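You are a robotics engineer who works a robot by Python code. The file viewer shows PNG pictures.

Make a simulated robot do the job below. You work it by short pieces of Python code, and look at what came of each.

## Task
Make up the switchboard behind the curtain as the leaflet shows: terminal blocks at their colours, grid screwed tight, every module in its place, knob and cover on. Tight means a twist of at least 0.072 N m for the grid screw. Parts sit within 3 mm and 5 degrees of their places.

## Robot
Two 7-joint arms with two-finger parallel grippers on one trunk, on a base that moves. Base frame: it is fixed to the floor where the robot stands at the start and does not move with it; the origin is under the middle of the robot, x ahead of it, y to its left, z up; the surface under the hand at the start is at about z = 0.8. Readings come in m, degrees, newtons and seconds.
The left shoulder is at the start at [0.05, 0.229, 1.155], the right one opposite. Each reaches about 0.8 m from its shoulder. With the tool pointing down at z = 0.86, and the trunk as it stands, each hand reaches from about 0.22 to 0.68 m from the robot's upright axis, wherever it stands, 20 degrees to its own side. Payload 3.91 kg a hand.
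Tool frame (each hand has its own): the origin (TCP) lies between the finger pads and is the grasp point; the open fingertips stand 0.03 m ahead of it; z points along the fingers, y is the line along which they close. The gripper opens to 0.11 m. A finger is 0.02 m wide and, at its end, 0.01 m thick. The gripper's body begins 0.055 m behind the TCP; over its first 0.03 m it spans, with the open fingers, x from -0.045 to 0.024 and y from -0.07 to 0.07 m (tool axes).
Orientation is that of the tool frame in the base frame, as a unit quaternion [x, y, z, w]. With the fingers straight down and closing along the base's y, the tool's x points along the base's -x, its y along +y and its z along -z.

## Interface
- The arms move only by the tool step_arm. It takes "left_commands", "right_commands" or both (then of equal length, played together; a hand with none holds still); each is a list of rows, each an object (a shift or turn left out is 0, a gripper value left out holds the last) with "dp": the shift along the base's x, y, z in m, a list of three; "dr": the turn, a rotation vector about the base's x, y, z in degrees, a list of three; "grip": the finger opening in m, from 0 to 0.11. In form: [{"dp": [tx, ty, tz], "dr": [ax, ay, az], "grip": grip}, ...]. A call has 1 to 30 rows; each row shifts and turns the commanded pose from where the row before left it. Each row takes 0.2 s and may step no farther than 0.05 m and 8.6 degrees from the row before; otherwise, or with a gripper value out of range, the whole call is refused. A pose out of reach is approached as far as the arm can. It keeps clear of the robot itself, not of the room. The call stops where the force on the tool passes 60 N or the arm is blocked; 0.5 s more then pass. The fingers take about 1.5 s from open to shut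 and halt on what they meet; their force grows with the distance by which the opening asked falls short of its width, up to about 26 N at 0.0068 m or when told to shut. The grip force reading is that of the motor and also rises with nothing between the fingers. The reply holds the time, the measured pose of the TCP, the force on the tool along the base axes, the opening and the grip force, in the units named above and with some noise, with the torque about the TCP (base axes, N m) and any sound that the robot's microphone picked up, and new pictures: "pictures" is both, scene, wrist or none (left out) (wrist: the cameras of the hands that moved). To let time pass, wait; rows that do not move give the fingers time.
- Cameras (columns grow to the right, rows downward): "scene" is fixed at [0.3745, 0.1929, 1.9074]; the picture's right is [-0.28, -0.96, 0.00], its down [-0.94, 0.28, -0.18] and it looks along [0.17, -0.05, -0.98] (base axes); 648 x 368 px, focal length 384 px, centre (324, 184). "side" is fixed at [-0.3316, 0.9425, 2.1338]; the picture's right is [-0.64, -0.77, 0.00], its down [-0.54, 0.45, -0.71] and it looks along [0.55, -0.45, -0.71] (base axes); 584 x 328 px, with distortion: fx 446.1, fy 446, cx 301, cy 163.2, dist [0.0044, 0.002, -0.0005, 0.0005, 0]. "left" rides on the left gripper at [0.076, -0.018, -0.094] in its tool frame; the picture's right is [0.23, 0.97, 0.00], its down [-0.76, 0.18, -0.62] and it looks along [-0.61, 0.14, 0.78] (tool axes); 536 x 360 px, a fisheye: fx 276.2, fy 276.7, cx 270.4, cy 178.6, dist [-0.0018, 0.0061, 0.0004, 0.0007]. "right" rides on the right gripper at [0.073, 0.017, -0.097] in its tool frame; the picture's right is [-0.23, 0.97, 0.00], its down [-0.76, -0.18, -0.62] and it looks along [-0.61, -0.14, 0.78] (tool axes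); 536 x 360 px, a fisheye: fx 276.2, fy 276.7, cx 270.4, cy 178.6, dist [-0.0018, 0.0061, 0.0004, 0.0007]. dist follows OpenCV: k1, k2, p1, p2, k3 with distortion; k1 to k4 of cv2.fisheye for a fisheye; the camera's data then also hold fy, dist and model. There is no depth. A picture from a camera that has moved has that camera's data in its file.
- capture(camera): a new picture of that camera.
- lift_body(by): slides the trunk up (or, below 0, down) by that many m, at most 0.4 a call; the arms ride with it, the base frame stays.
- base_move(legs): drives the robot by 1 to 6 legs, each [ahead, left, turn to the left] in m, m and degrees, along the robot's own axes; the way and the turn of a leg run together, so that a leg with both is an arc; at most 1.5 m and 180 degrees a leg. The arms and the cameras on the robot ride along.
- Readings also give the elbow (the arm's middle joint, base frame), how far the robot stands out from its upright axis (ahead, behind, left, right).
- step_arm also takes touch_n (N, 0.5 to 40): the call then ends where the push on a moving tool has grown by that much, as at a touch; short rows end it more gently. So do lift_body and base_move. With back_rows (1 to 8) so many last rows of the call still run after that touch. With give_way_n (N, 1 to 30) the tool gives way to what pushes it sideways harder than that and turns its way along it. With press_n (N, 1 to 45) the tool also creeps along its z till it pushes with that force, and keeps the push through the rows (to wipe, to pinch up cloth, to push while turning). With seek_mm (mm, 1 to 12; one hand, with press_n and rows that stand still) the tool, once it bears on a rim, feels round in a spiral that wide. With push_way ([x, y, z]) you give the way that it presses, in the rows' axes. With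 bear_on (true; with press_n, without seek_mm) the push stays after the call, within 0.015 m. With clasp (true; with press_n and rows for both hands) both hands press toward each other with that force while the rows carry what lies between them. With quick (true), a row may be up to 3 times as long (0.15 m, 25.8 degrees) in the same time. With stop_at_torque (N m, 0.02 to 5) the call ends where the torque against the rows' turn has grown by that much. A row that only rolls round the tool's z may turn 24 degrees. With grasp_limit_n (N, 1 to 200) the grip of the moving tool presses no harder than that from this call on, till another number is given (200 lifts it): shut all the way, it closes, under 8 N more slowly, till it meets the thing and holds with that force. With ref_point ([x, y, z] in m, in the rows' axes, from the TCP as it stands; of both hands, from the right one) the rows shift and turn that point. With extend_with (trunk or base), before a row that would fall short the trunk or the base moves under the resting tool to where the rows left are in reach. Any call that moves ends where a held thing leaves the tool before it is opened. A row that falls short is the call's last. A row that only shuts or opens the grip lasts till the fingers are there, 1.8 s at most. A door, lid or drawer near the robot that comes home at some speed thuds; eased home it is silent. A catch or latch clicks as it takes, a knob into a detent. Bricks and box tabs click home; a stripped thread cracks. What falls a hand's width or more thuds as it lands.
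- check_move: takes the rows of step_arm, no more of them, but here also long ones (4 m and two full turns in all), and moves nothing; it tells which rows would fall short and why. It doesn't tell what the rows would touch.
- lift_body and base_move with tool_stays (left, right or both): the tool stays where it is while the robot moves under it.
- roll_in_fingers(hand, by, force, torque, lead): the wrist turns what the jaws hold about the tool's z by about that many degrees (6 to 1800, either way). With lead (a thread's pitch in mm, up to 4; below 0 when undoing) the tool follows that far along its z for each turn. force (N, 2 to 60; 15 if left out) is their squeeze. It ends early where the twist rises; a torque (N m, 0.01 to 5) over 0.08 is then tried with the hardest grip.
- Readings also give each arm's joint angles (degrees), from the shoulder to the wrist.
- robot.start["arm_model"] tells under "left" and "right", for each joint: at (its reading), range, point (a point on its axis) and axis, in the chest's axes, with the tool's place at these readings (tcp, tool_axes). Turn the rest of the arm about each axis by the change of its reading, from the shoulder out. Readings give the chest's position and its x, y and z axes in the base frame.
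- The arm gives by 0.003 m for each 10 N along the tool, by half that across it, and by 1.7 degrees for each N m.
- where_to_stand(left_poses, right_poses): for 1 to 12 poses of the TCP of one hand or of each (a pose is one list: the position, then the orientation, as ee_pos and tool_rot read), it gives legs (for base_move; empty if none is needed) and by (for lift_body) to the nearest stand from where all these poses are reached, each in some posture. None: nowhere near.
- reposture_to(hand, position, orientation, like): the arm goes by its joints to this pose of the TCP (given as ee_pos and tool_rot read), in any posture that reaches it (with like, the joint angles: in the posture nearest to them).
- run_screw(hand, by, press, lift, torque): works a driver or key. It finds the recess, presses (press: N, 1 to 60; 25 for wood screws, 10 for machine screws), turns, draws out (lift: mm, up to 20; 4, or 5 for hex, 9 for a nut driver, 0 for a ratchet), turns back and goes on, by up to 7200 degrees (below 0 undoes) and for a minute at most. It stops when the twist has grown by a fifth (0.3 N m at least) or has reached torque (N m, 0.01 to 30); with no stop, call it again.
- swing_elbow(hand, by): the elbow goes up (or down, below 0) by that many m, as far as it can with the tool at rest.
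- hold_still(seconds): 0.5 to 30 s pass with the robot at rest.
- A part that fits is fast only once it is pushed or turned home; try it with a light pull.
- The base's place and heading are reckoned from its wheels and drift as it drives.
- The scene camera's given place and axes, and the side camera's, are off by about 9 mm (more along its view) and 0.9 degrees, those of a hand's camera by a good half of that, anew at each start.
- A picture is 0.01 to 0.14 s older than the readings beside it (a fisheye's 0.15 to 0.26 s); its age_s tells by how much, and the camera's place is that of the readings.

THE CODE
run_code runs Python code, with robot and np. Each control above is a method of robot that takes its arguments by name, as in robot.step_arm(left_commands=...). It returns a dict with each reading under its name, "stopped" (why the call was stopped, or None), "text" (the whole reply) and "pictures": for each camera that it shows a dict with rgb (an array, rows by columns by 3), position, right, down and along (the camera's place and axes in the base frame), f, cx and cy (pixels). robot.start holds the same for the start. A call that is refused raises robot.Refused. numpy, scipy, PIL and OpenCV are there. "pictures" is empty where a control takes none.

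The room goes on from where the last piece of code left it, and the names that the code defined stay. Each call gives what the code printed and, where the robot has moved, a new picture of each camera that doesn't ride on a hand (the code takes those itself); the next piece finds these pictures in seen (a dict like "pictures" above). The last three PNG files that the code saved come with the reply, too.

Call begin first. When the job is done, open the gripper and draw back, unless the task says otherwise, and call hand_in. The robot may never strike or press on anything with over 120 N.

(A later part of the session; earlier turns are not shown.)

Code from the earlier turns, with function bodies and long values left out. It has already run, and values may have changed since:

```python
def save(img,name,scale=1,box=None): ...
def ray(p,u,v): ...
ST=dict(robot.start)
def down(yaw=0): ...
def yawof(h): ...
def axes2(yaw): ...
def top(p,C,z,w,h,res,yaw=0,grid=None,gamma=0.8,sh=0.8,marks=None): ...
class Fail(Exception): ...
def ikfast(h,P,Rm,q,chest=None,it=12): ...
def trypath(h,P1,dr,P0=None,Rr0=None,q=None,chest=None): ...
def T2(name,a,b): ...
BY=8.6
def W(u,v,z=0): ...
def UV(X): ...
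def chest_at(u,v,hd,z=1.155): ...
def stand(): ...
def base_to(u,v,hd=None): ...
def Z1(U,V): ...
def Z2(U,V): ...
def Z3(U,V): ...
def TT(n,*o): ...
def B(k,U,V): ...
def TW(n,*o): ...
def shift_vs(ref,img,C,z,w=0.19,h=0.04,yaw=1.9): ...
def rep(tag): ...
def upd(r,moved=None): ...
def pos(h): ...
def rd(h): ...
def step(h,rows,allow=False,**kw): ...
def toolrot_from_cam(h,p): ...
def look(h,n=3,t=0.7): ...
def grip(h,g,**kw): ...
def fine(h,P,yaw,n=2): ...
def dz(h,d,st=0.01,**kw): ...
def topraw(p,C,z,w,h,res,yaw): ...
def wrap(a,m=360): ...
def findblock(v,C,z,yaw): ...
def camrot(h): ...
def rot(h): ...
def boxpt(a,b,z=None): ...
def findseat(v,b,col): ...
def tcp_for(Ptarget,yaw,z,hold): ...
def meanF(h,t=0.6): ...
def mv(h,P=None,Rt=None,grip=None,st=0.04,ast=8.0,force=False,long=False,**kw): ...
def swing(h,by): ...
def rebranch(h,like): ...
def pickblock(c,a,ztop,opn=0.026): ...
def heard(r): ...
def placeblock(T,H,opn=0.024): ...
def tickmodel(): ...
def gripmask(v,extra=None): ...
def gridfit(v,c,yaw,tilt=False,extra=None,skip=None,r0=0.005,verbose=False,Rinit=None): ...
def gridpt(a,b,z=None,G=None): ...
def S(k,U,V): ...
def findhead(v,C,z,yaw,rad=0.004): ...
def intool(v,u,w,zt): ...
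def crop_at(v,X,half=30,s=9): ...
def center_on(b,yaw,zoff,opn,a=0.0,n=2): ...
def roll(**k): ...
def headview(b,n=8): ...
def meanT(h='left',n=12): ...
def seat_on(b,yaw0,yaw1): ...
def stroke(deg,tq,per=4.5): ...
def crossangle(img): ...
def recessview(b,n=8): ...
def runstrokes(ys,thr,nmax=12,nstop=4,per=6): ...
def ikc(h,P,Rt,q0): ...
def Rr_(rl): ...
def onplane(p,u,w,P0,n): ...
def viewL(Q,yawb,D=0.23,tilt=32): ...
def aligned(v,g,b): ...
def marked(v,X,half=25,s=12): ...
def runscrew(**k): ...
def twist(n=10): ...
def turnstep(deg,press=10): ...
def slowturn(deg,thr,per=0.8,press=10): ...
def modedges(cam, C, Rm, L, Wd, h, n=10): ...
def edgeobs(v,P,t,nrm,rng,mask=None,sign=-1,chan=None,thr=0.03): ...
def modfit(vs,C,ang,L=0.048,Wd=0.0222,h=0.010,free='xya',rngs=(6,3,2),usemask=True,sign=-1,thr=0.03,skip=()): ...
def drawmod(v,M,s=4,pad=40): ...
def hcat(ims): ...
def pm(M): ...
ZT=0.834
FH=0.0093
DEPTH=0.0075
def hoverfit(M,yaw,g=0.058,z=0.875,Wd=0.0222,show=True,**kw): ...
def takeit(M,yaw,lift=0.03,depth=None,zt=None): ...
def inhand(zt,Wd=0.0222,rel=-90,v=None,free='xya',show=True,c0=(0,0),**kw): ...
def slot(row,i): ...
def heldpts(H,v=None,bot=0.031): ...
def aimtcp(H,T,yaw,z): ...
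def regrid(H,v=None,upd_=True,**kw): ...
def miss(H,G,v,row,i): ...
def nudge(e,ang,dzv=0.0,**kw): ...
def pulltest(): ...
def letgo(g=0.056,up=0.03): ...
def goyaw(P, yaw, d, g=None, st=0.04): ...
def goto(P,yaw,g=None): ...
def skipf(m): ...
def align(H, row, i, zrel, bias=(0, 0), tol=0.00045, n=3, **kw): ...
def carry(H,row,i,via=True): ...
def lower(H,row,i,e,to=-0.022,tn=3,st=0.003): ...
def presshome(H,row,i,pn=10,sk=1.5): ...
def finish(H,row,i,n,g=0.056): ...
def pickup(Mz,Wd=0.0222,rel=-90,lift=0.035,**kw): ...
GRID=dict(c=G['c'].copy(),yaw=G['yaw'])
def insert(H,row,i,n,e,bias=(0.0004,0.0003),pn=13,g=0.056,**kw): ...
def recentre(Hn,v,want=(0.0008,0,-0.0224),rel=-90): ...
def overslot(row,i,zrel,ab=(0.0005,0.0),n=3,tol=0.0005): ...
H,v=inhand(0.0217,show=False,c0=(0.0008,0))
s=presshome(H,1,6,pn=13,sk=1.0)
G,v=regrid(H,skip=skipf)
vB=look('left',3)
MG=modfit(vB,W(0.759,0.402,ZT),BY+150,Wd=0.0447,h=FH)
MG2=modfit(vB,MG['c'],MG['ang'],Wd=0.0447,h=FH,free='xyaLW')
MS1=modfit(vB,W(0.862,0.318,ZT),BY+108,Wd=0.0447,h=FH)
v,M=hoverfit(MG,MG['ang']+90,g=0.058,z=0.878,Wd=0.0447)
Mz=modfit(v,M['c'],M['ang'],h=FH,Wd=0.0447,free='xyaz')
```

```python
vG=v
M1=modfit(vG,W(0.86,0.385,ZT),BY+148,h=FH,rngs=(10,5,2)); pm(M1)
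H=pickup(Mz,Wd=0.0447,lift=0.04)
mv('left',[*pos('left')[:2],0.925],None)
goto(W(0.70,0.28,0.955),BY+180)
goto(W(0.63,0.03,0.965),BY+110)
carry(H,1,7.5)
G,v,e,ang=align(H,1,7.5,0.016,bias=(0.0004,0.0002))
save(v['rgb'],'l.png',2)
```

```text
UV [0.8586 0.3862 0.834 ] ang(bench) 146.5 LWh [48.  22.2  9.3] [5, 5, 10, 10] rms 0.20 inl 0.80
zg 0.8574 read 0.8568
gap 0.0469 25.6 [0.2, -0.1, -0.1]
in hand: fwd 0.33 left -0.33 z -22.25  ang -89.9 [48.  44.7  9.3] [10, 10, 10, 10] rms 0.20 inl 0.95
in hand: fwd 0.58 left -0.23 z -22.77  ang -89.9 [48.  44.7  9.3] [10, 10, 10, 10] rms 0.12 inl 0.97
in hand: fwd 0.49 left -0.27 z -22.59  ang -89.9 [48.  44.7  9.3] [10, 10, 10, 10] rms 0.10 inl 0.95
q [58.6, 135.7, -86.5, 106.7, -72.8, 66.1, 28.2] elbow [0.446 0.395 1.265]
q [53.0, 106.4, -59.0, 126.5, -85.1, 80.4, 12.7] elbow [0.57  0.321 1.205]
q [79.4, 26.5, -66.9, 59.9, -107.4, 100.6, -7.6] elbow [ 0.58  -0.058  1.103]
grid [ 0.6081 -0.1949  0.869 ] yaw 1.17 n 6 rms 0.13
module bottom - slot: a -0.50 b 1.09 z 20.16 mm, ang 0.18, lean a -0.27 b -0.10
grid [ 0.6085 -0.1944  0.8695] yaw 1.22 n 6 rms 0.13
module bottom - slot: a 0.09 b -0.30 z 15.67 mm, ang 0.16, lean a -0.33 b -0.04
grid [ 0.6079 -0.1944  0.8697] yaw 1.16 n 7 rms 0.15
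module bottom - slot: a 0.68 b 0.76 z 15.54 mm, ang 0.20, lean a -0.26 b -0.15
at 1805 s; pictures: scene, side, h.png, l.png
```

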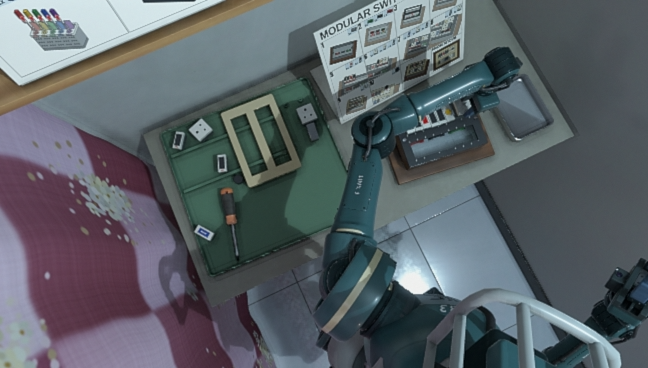

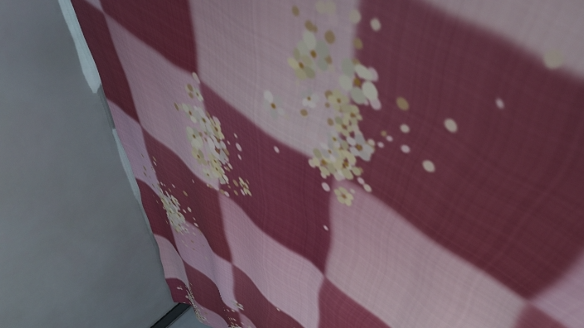

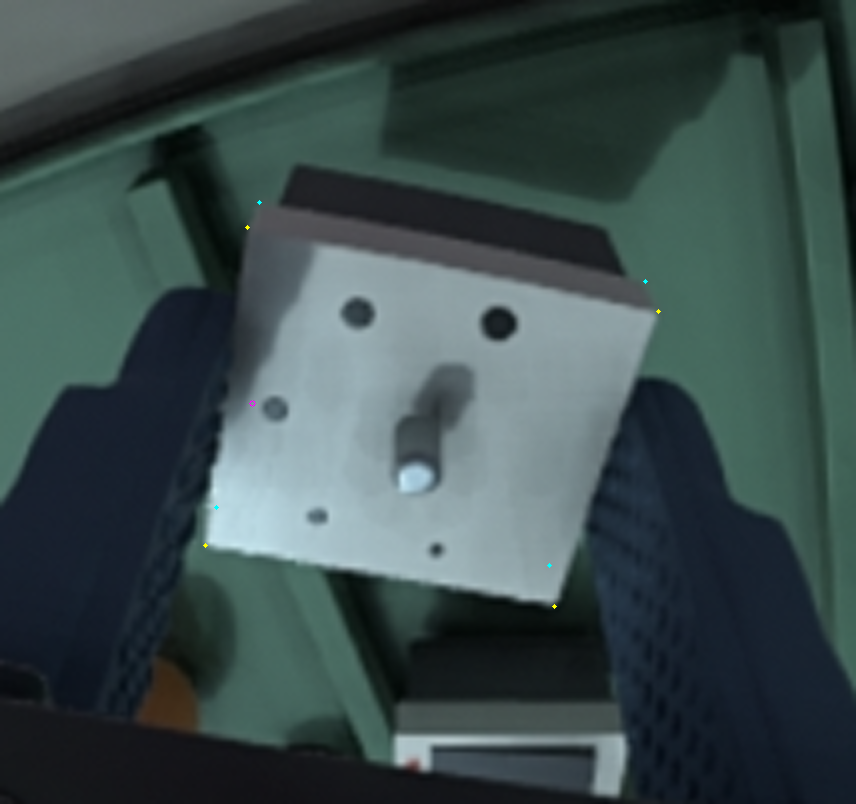

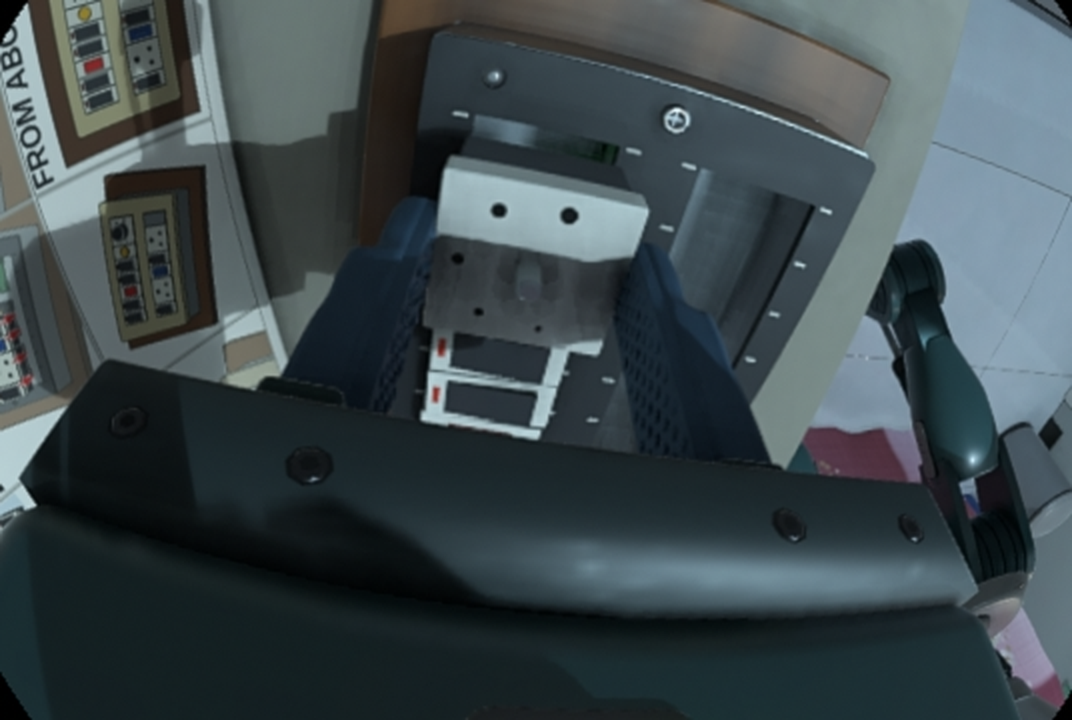

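```python
v=insert(H,1,7.5,8,e,bias=(0.0005,0.0004))
```

```text
bottom rel grid top mm 2.6 [-0.1, -0.4, 0.4] []
grid [ 0.6063 -0.1945  0.8698] yaw 1.14 n 4 rms 0.13
module bottom - slot: a 2.68 b 0.76 z 2.51 mm, ang 0.24, lean a -0.30 b -0.22
grid [ 0.6071 -0.1944  0.8699] yaw 1.08 n 4 rms 0.09
module bottom - slot: a -0.18 b 0.13 z 1.97 mm, ang 0.20, lean a -0.20 b -0.07
  >> heard: snap
  >> stopped in row 8 (left hand): the force on the tool changed by as much as was asked; the commanded pose now lies on the row's line, as far along as the tool got
bottom rel grid top mm -22.5 [3.6, -1.9, 1.3] ['heard: snap']
grid [ 0.608  -0.1952  0.8687] yaw 1.13 n 4 rms 0.10
module bottom - slot: a 0.19 b 0.41 z -21.30 mm, ang 0.30, lean a -0.13 b -0.23
  >> the left tool went since the first touch: [0.0, 0.0001, -0.0001]
sank -0.1 [2.8, 1.0, 8.2] [] took 16.9
grid [ 0.6081 -0.1953  0.8688] yaw 1.05 n 4 rms 0.12
module bottom - slot: a 0.29 b 0.24 z -21.49 mm, ang 0.59, lean a -0.24 b 0.18
Traceback (most recent call last):
  File "code178", line 1, in <module>
    v=insert(H,1,7.5,8,e,bias=(0.0005,0.0004))
  File "code169", line 10, in insert
    if not s: raise Fail('no snap')
              ^^^^^^^^^^^^^^^^^^^^^
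Fail: no snap
at 1829 s; pictures: scene, side, c.png
```

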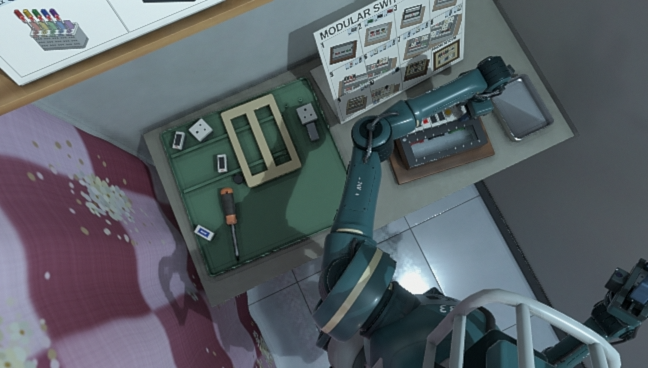

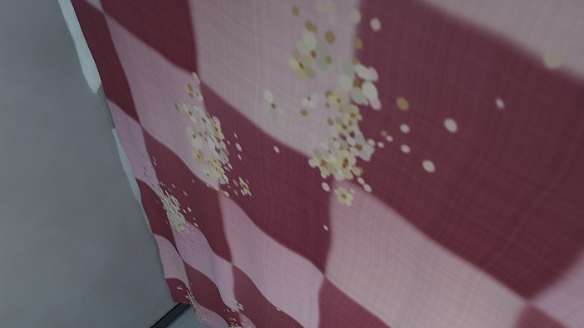

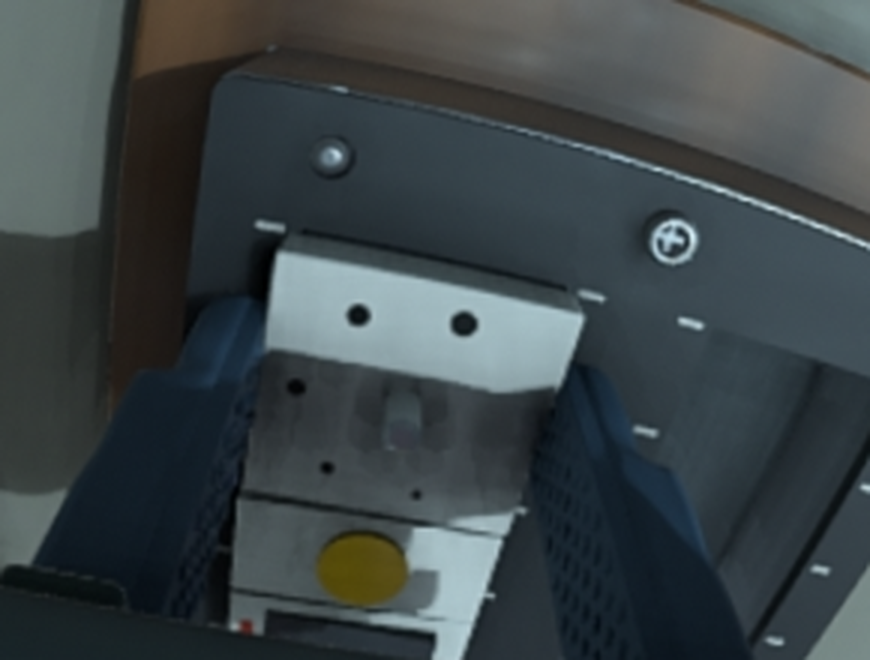

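```python
def unload():
    for k in range(5):
        F=np.array(ST['left_contact_force'])
        if F[2]<1.5 and np.hypot(*F[:2])<2.5: break
        step('left',[{'dp':[float(F[0]*0.00015),float(F[1]*0.00015),float(max(F[2],0)*0.0003)]},{}],allow=True); print('F',ST['left_contact_force'])
unload()
v=finish(H,1,7.5,8)
```

```text
F [-1.1, 1.5, 3.8]
F [0.5, 0.0, 1.7]
F [1.7, 0.1, 2.3]
F [-1.3, -0.2, 1.1]
  >> stopped in row 3 (left hand): the force on the tool changed by as much as was asked; the commanded pose now lies on the row's line, as far along as the tool got
pull: rose -0.7 mm, stopped True []
at 1836 s; pictures: scene, side, l.png
```

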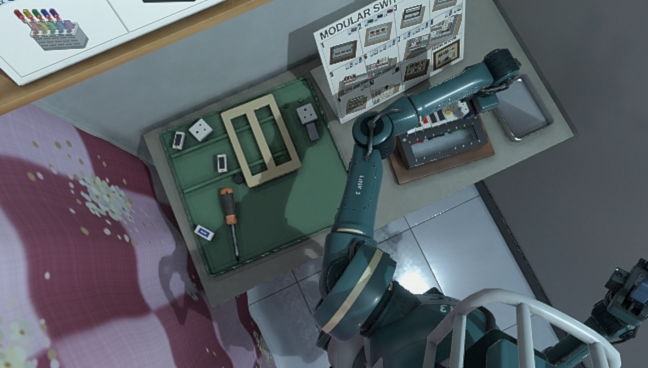

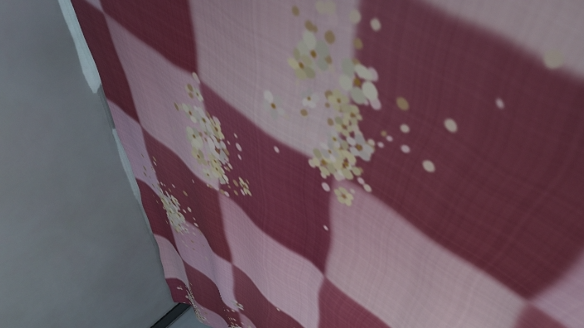

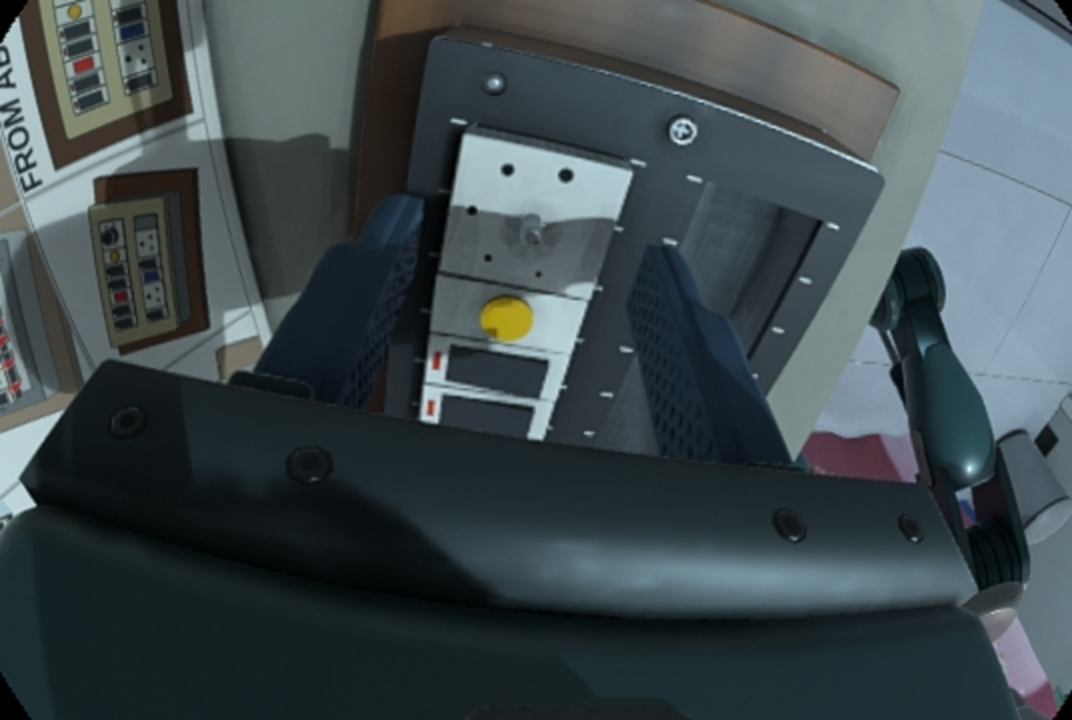

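```python
save(top(vG,W(0.90,0.36,0),0.798,0.16,0.16,0.00025,BY,grid=0.01),'t.png')
save(top(vB,W(0.90,0.36,0),0.798,0.16,0.16,0.00025,BY,grid=0.01),'t2.png')
for (u,w) in((10,240),(53,180),(462,242),(487,297)):
    d=vG['rot'].inv().apply(ray(vG,u,w)); o=vG['rot'].inv().apply(vG['position']-vG['tcp'])
    print((u,w),'at z=-0.055',(o+d*(-0.055-o[2])/d[2]).round(4),'at x=0.024',(o+d*(0.024-o[0])/d[0]).round(4))
```

```text
(10, 240) at z=-0.055 [-0.0155 -0.0935 -0.055 ] at x=0.024 [ 0.024  -0.0538 -0.0749]
(53, 180) at z=-0.055 [ 0.0221 -0.0556 -0.055 ] at x=0.024 [ 0.024  -0.0537 -0.0568]
(462, 242) at z=-0.055 [ 0.0222  0.0562 -0.055 ] at x=0.024 [ 0.024   0.0534 -0.0567]
(487, 297) at z=-0.055 [-0.0171  0.1177 -0.055 ] at x=0.024 [ 0.024   0.0525 -0.0753]
at 1836 s; pictures: t.png, t2.png
```

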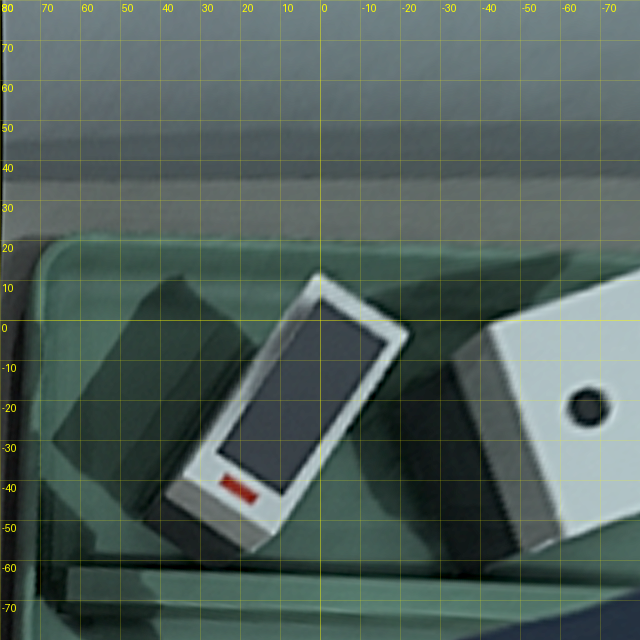

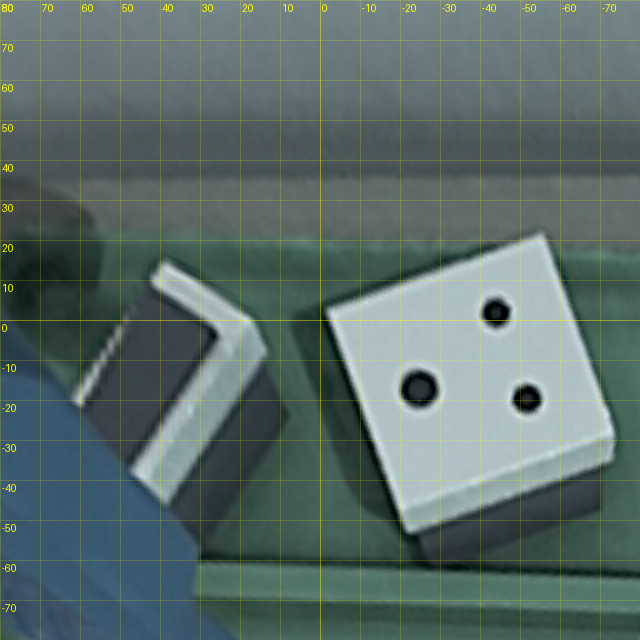

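```python
mv('left',[*pos('left')[:2],0.97],None)
goto(W(0.65,0.05,0.97),BY+120,0.058)
goto(W(0.74,0.33,0.93),BY+190)
goto(W(0.77,0.37,0.90),M1['ang']+90)
mv('left',[*M1['c'][:2],0.885],M1['ang']+90,st=0.01,touch_n=3)
v,M=hoverfit(M1,M1['ang']+90,g=0.057)
Mz=modfit(v,M['c'],M['ang'],h=FH,free='xyaz'); pm(Mz); save(v['rgb'],'l.png',2); print(UV(ST['left_elbow']))
```

```text
q [57.9, 109.4, -62.8, 123.1, -83.0, 81.6, 15.8] elbow [0.559 0.332 1.205]
q [63.1, 130.2, -92.8, 91.1, -71.8, 66.7, 26.9] elbow [0.468 0.397 1.233]
q [61.2, 124.0, -99.2, 77.3, -64.6, 62.4, 62.5] elbow [0.499 0.382 1.224]
UV [0.8582 0.3867 0.834 ] ang(bench) 146.1 LWh [48.  22.2  9.3] [5, 5, 10, 10] rms 0.13 inl 1.00
offset in tool mm [ 0.2 -0.6 41. ] yaw 90.6 q [67.3, 101.3, -110.2, 37.9, -51.9, 69.2, 45.5]
UV [0.8584 0.3871 0.835 ] ang(bench) 146.1 LWh [48.  22.2  9.3] [5, 5, 10, 10] rms 0.11 inl 1.00
[0.5828 0.3167 1.1611]
at 1852 s; pictures: scene, side, m.png, l.png
```

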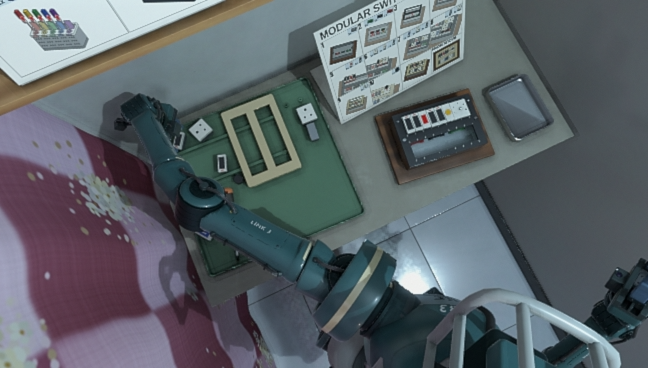

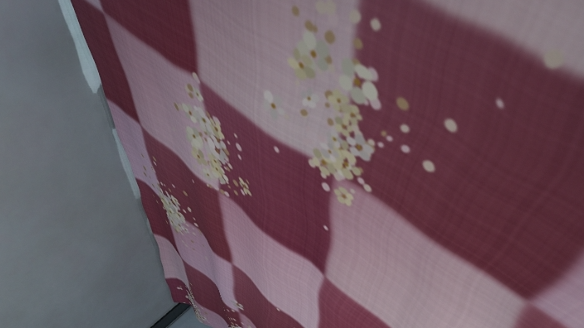

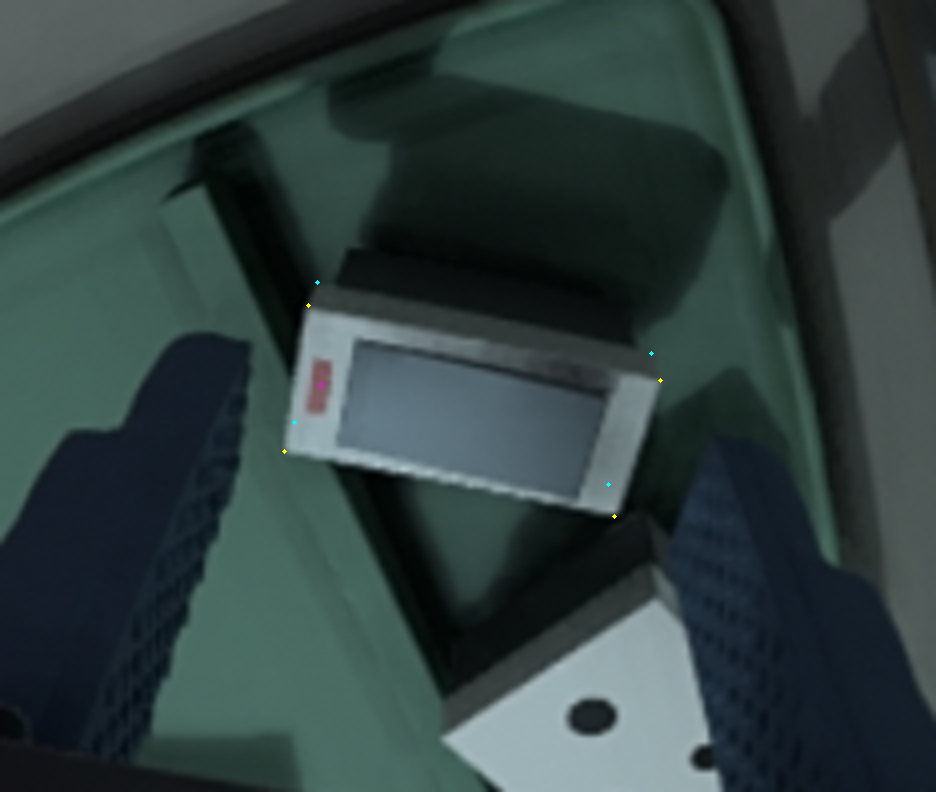

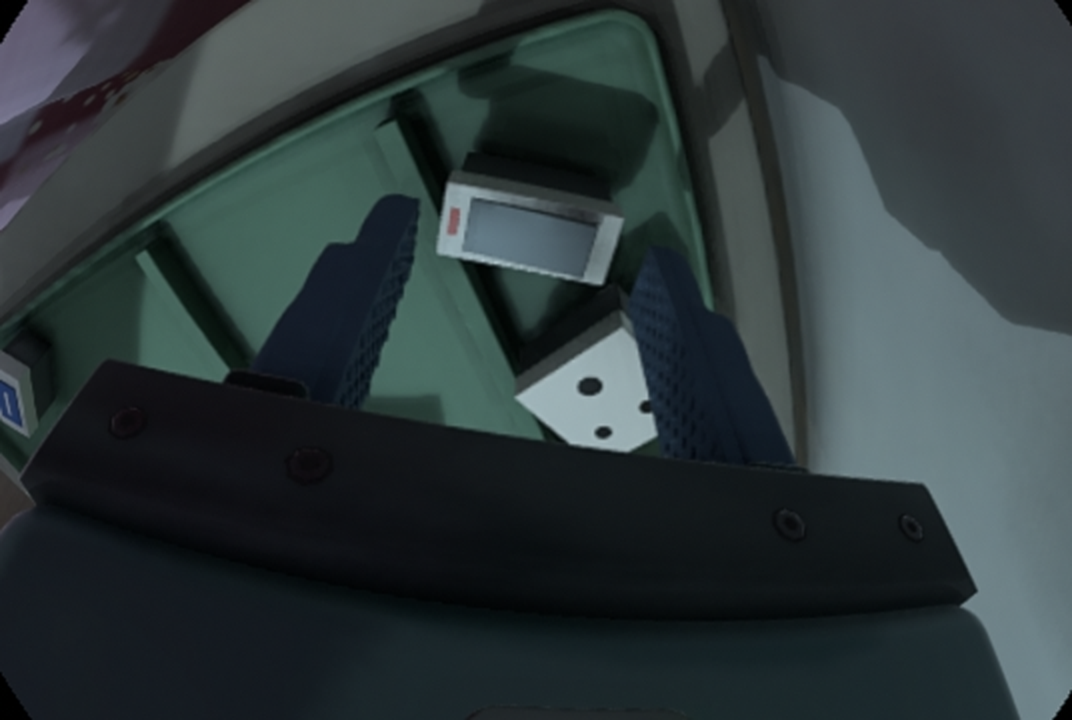

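```python
def pickup(Mz,Wd=0.0222,rel=-90,lift=0.04,fwd=0.0009,**kw):
    yaw=Mz['ang']-rel; f=axes2(yaw)[0]
    P=np.array([Mz['c'][0],Mz['c'][1],Mz['c'][2]+0.030-DEPTH])-fwd*f
    mv('left',P,yaw,st=0.005,touch_n=3)
    zt=pos('left')[2]-Mz['c'][2]
    for k in range(3):
        Hn,v=inhand(zt,Wd=Wd,rel=rel,show=False,c0=(fwd,0),**kw)
        er=Hn['c'][0]-fwd
        if abs(er)<0.0007 or k==2 or Hn['inl']<0.8: break
        step('left',[{'dp':[float(x) for x in f*er]}],touch_n=3)
    grip('left',0); print('gap',ST['left_finger_gap'],ST['left_gripper_force'],ST['left_contact_force'])
    dz('left',lift,st=0.008)
    H1,vh=inhand(zt,Wd=Wd,rel=rel,show=False,c0=(fwd,0),**kw); H2,_=inhand(zt,Wd=Wd,rel=rel,v=vh,free='xyaz',show=False,c0=(fwd,0),**kw)
    z=-(H1['c'][2]*0.35+H2['c'][2]*0.65) if abs(H1['c'][2]-H2['c'][2])<0.002 else zt
    H,_=inhand(z,Wd=Wd,rel=rel,v=vh,c0=(fwd,0),**kw)
    assert abs(H['c'][0])<0.003 and abs(ST['left_finger_gap']-0.047)<0.001
    return H
H=pickup(Mz,lift=0.045)
goto(W(0.77,0.35,0.925),BY+230)
goto(W(0.70,0.25,0.955),BY+170)
goto(W(0.60,0.02,0.965),BY+100)
carry(H,-1,1)
G,v,e,ang=align(H,-1,1,0.016,bias=(0.0004,0.0002))
save(v['rgb'],'l.png',2)
```

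```text
in hand: fwd 0.63 left -1.02 z -22.48  ang -89.7 [48.  22.2  9.3] [5, 5, 10, 10] rms 0.15 inl 1.00
gap 0.0468 25.9 [0.0, 0.1, 0.1]
in hand: fwd 0.76 left 0.01 z -22.48  ang -90.2 [48.  22.2  9.3] [5, 5, 8, 10] rms 0.20 inl 0.86
in hand: fwd 1.53 left -0.09 z -24.08  ang -90.1 [48.  22.2  9.3] [5, 5, 8, 10] rms 0.10 inl 0.96
in hand: fwd 1.26 left -0.12 z -23.52  ang -90.2 [48.  22.2  9.3] [5, 5, 8, 10] rms 0.15 inl 0.96
q [61.7, 125.6, -94.1, 81.2, -68.3, 66.1, 61.2] elbow [0.488 0.383 1.227]
q [62.2, 133.0, -84.9, 108.9, -76.3, 69.7, 24.7] elbow [0.46  0.397 1.246]
q [58.9, 104.9, -62.5, 131.8, -86.0, 82.6, 8.8] elbow [0.573 0.319 1.192]
q [70.3, 53.3, -63.5, 108.4, -97.9, 103.5, 14.5] elbow [0.633 0.08  1.087]
grid [ 0.6076 -0.1951  0.8691] yaw 1.19 n 5 rms 0.13
module bottom - slot: a 0.13 b 1.11 z 19.08 mm, ang -0.21, lean a -0.01 b -0.04
grid [ 0.6079 -0.195   0.8683] yaw 1.25 n 5 rms 0.10
module bottom - slot: a 0.97 b 0.32 z 16.29 mm, ang -0.17, lean a -0.03 b 0.06
grid [ 0.608  -0.1949  0.8682] yaw 1.23 n 5 rms 0.18
module bottom - slot: a 0.43 b -0.04 z 16.41 mm, ang -0.14, lean a -0.03 b 0.05
at 1874 s; pictures: scene, side, h.png, l.png
```

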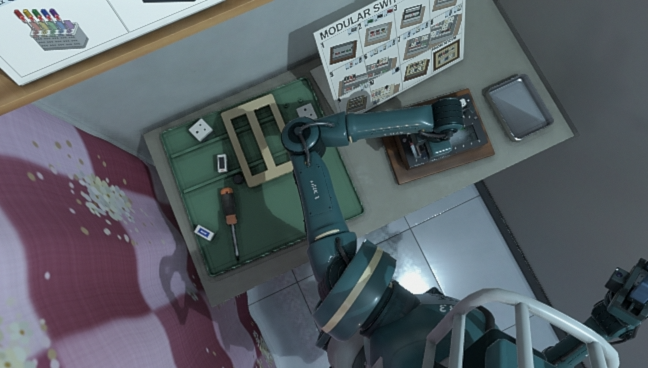

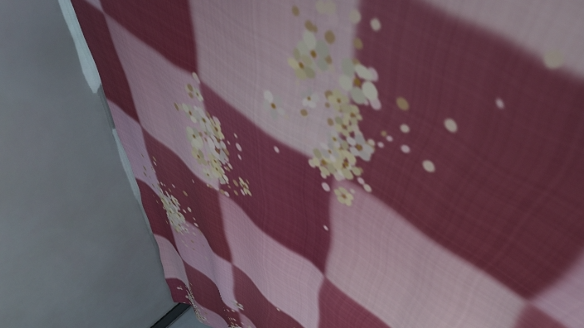

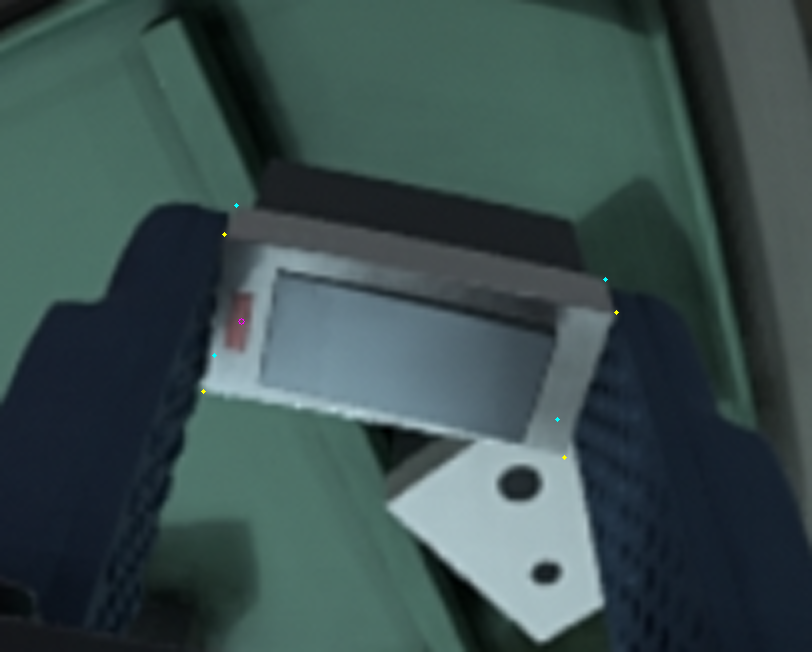

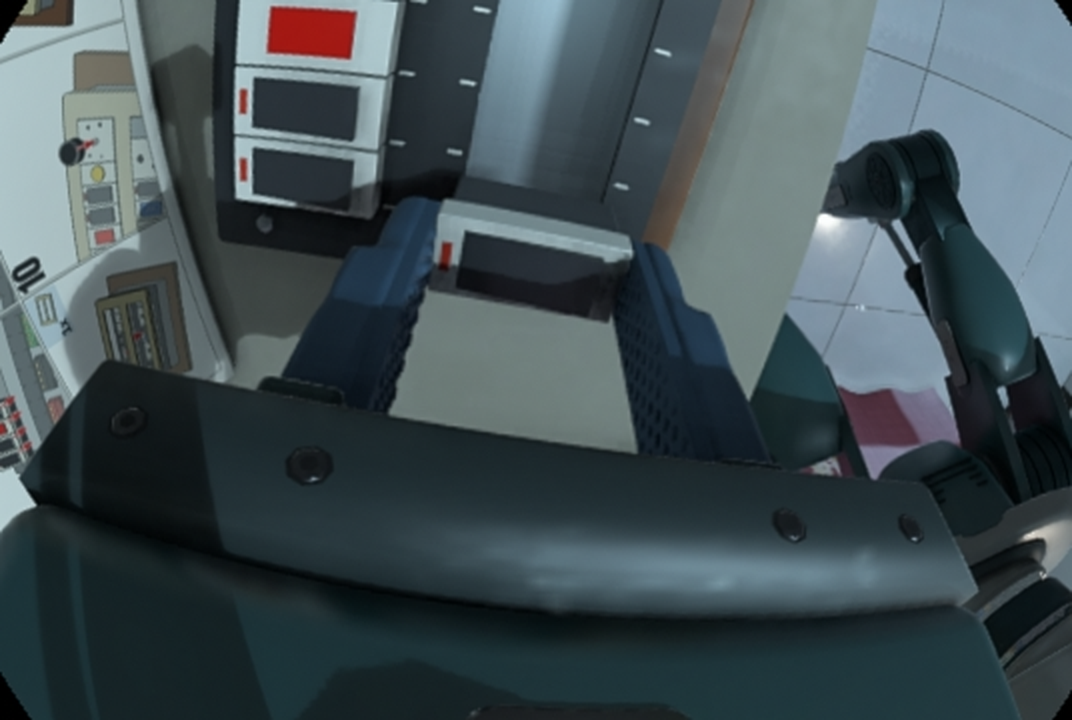

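```python
def regrid(H,v=None,**kw):
    v=look('left',3) if v is None else v
    ex=heldpts(H) if H is not None else None
    try:
        G=gridfit(v,GRID['c'],GRID['yaw'],extra=ex,r0=0.004,**kw); assert G['n']>=5
    except (Fail,AssertionError):
        sk=kw.get('skip'); G=gridfit(v,GRID['c'],GRID['yaw'],extra=ex,r0=0.004,skip=lambda m: sk(m) and abs(m[0]-0.0093)>0.001); print('(with centre ticks)',end=' ')
    print('grid',G['c'].round(4),'yaw %.2f n %d rms %.2f'%(G['yaw'],G['n'],G['rms']))
    return G,v
def insert(H,row,i,n,e,bias=(0.0004,0.0003),pn=13,g=0.056,realign=True,**kw):
    if realign:
        d,r=lower(H,row,i,e,to=0.003)
        if r['stopped']: raise Fail('touched early')
        G,v,e,ang=align(H,row,i,0.003,bias=bias,n=2,tol=0.0006,**kw)
    d,r=lower(H,row,i,e); s=any('snap' in x for x in heard(r))
    G,v=regrid(H,skip=skipf,**kw); e,ang=miss(H,G,v,row,i); save(v['rgb'][0:220,130:420],'c.png',3)
    if -e[2]>-0.005 or np.hypot(*e[:2])>0.0016: raise Fail('not in the slot')
    if not s:
        s=presshome(H,row,i,pn=pn,sk=1.0)
        G,v=regrid(H,skip=skipf,**kw); e,ang=miss(H,G,v,row,i); save(v['rgb'][0:220,130:420],'c.png',3)
    if not s: raise Fail('no snap')
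    unload()
    return finish(H,row,i,n,g)
v=insert(H,-1,1,1,e)
```

```text
bottom rel grid top mm 3.3 [0.7, 0.4, -0.3] []
(with centre ticks) grid [ 0.6081 -0.1948  0.8685] yaw 1.30 n 5 rms 0.10
module bottom - slot: a 0.22 b 0.00 z 2.95 mm, ang -0.15, lean a 0.07 b -0.04
  >> stopped in row 6 (left hand): the force on the tool changed by as much as was asked; the commanded pose now lies on the row's line, as far along as the tool got
bottom rel grid top mm -6.6 [0.5, 0.5, -0.9] []
(with centre ticks) grid [ 0.608  -0.1955  0.8693] yaw 1.29 n 6 rms 0.08
module bottom - slot: a 0.63 b 0.33 z -7.28 mm, ang -0.18, lean a -0.03 b -0.02
  >> the left tool went since the first touch: [0.0001, 0.0003, -0.0074]
  >> heard: snap
  >> stopped in row 3 (left hand): it sank and bears again, or is held from two sides; the commanded pose is now the measured one
sank -15.0 [-2.3, 1.7, -1.0] ['heard: snap'] took 9.8
(with centre ticks) grid [ 0.6079 -0.1953  0.8686] yaw 1.37 n 6 rms 0.16
module bottom - slot: a 0.71 b 0.27 z -21.52 mm, ang 0.21, lean a -0.21 b 0.17
F [-0.6, -0.6, -1.3]
  >> stopped in row 3 (left hand): the force on the tool changed by as much as was asked; the commanded pose now lies on the row's line, as far along as the tool got
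pull: rose -0.1 mm, stopped True []
at 1893 s; pictures: scene, side, c.png, l.png
```

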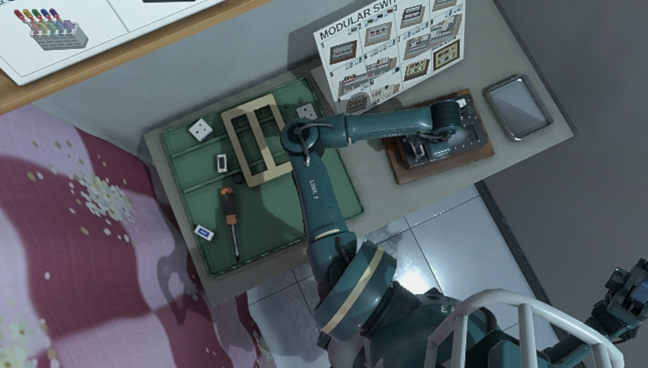

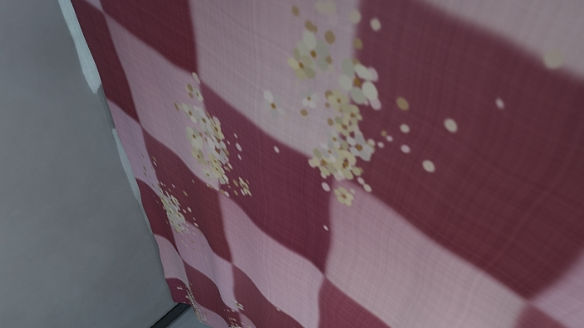

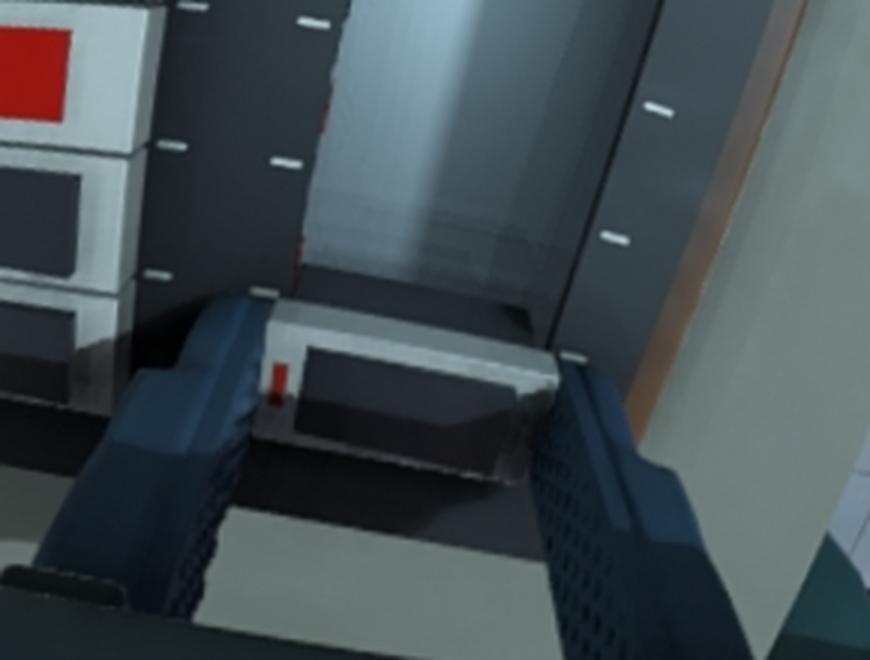

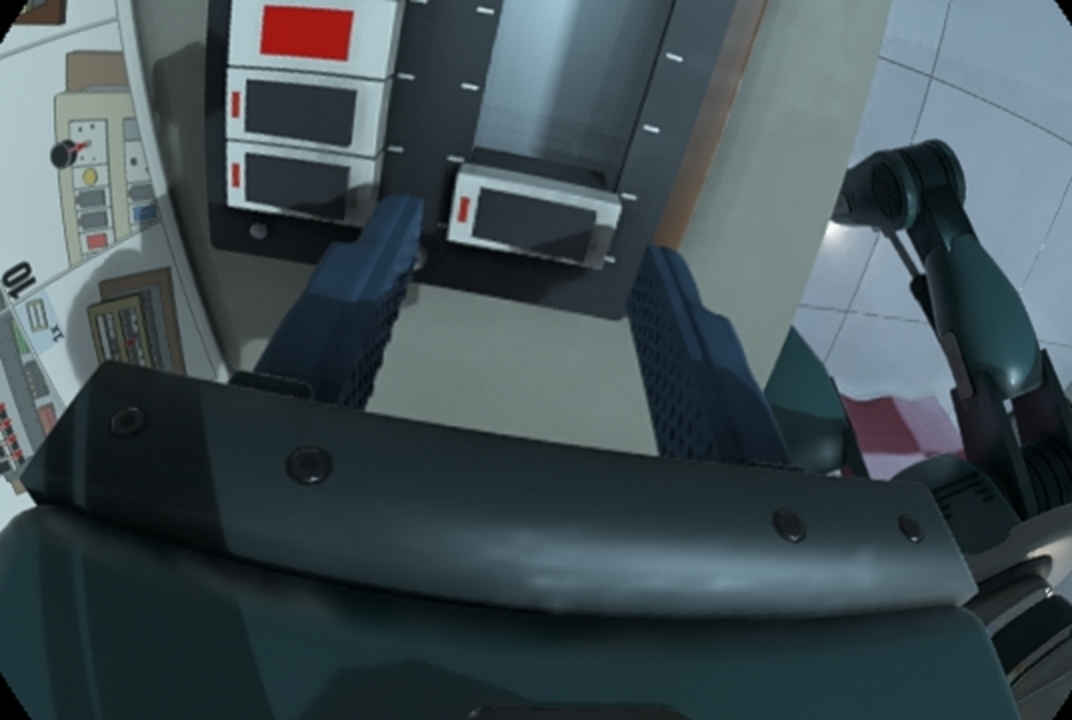

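```python
mv('left',[*pos('left')[:2],0.97],None)
goto(W(0.65,0.08,0.96),BY+60,0.058)
goto(W(0.78,0.30,0.91),MS1['ang']-90)
mv('left',[*MS1['c'][:2],0.885],MS1['ang']-90,st=0.01,touch_n=3)
v,M=hoverfit(MS1,MS1['ang']-90,g=0.057,Wd=0.0447)
Mz=modfit(v,M['c'],M['ang'],h=FH,Wd=0.0447,free='xyaz'); pm(Mz); save(v['rgb'],'l.png',2); print(UV(ST['left_elbow']))
```

```text
q [58.8, 115.0, -69.6, 124.6, -84.0, 76.0, -48.9] elbow [0.54  0.351 1.222]
q [67.2, 120.7, -94.5, 83.7, -74.7, 67.6, -140.4] elbow [0.51  0.378 1.209]
UV [0.8615 0.3182 0.834 ] ang(bench) 109.8 LWh [48.  44.7  9.3] [10, 10, 10, 10] rms 0.19 inl 1.00
offset in tool mm [ 0.8  0.6 40.3] yaw -90.2 q [69.3, 102.3, -102.6, 50.9, -64.4, 67.9, -157.0]
UV [0.8613 0.318  0.8345] ang(bench) 109.8 LWh [48.  44.7  9.3] [10, 10, 10, 10] rms 0.10 inl 1.00
[0.5787 0.3177 1.1689]
at 1906 s; pictures: scene, side, m.png, l.png
```

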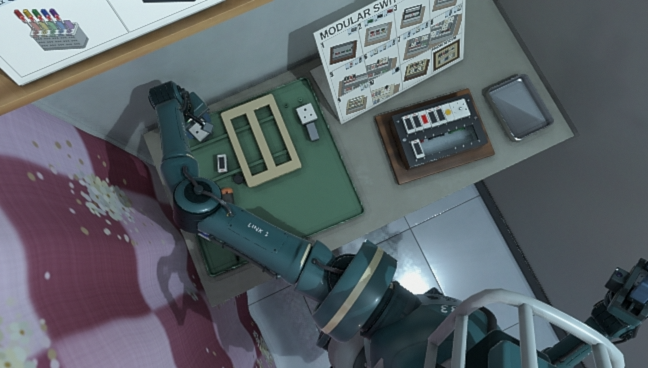

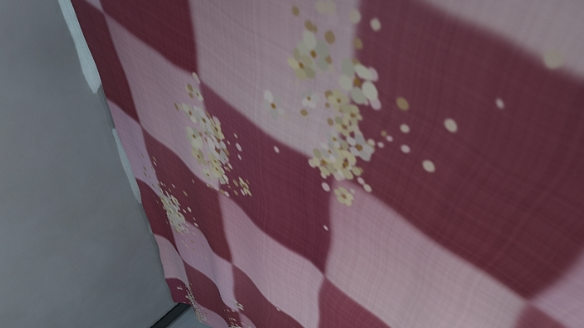

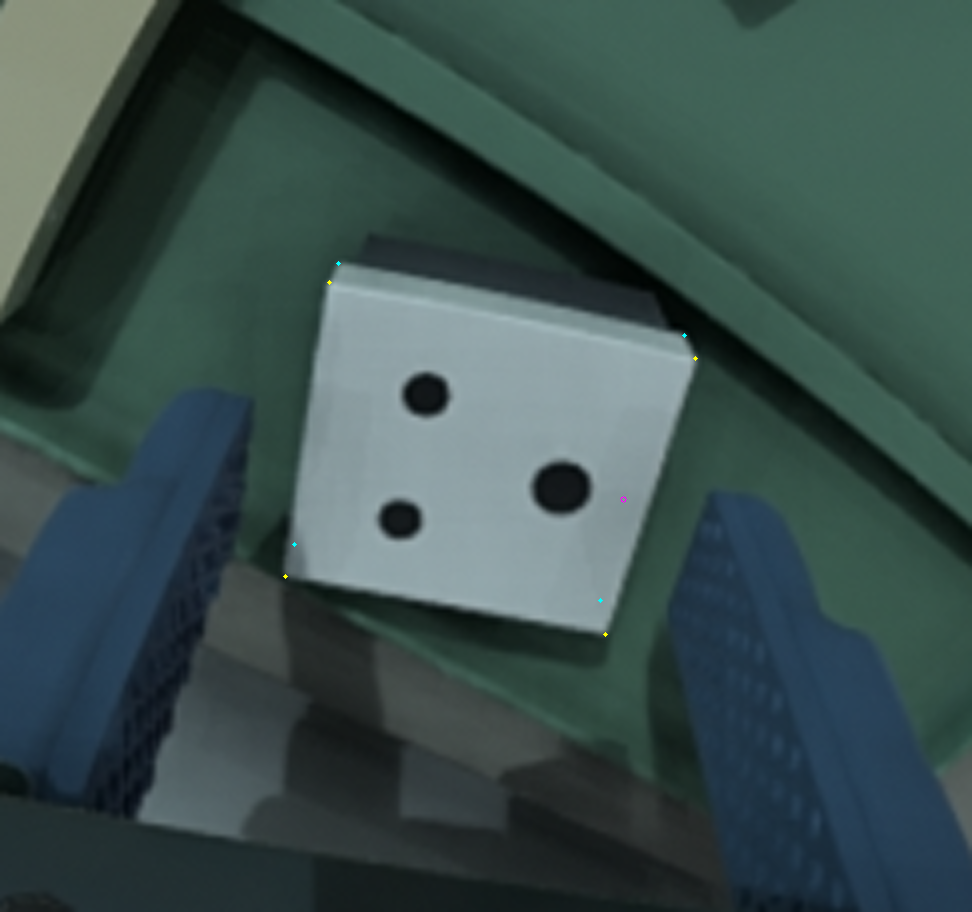

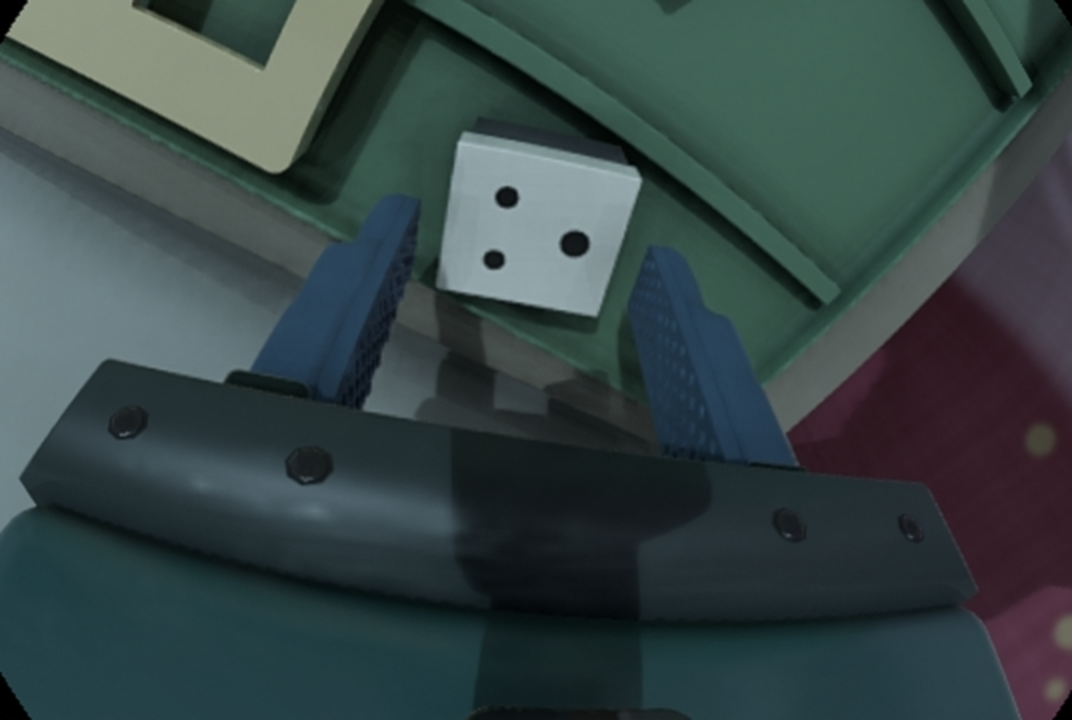

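```python
H=pickup(Mz,Wd=0.0447,rel=90,lift=0.045,fwd=0.0)
goto(W(0.78,0.28,0.925),BY+22)
goto(W(0.615,0.04,0.92),BY+0)
mv('left',W(0.615,0.04,0.865),BY+0,st=0.015,touch_n=3)
r=dz('left',-0.014,st=0.002,touch_n=2.5,allow=True); print(pos('left'),r['stopped'])
assert r['stopped']
B=rot('left')*down(0).inv(); MS=dict(H); MS['c']=pos('left')+B.apply(H['c']); MS['ang']=yawof('left')+H['ang']; pm(MS)
letgo(0.058,0.04)
goto([*MS['c'][:2],0.90],MS['ang']+90)
v,M=hoverfit(MS,MS['ang']+90,g=0.057,Wd=0.0447)
Mz=modfit(v,M['c'],M['ang'],h=FH,Wd=0.0447,free='xyaz'); pm(Mz)
```

```text
in hand: fwd -0.33 left -0.58 z -22.12  ang 89.6 [48.  44.7  9.3] [10, 10, 10, 10] rms 0.09 inl 1.00
gap 0.0469 26.0 [-0.5, 1.1, -0.3]
in hand: fwd -0.45 left -0.22 z -22.12  ang 89.8 [48.  44.7  9.3] [10, 6, 10, 9] rms 0.14 inl 0.94
in hand: fwd -0.25 left -0.13 z -22.55  ang 89.8 [48.  44.7  9.3] [10, 6, 10, 9] rms 0.10 inl 0.97
in hand: fwd -0.32 left -0.15 z -22.40  ang 89.8 [48.  44.7  9.3] [10, 6, 10, 9] rms 0.09 inl 0.97
q [66.3, 120.1, -90.8, 86.1, -76.6, 69.8, -134.3] elbow [0.514 0.376 1.213]
q [63.1, 105.8, -78.3, 129.1, -93.3, 74.4, -95.3] elbow [0.569 0.324 1.192]
  >> stopped in row 6 (left hand): the force on the tool changed by as much as was asked; the commanded pose now lies on the row's line, as far along as the tool got
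[0.6004 0.1321 0.8561] stopped in row 6 (left hand): the force on the tool changed by as much as was asked; the commanded pose now lies on the row's line, as far along as the tool got
UV [0.6131 0.0406 0.8337] ang(bench) 89.8 LWh [48.  44.7  9.3] [10, 6, 10, 9] rms 0.09 inl 0.97
q [59.7, 104.9, -78.8, 129.1, -95.8, 71.3, 85.9] elbow [0.573 0.321 1.19 ]
UV [0.6149 0.041  0.834 ] ang(bench) 90.0 LWh [48.  44.7  9.3] [10, 6, 10, 10] rms 0.10 inl 1.00
offset in tool mm [ 1.3  0.1 41.3] yaw 90.1 q [57.3, 103.1, -81.4, 127.8, -99.1, 67.3, 87.5]
UV [0.6149 0.041  0.834 ] ang(bench) 90.0 LWh [48.  44.7  9.3] [10, 6, 10, 10] rms 0.10 inl 1.00
at 1933 s; pictures: scene, side, h.png, m.png
```

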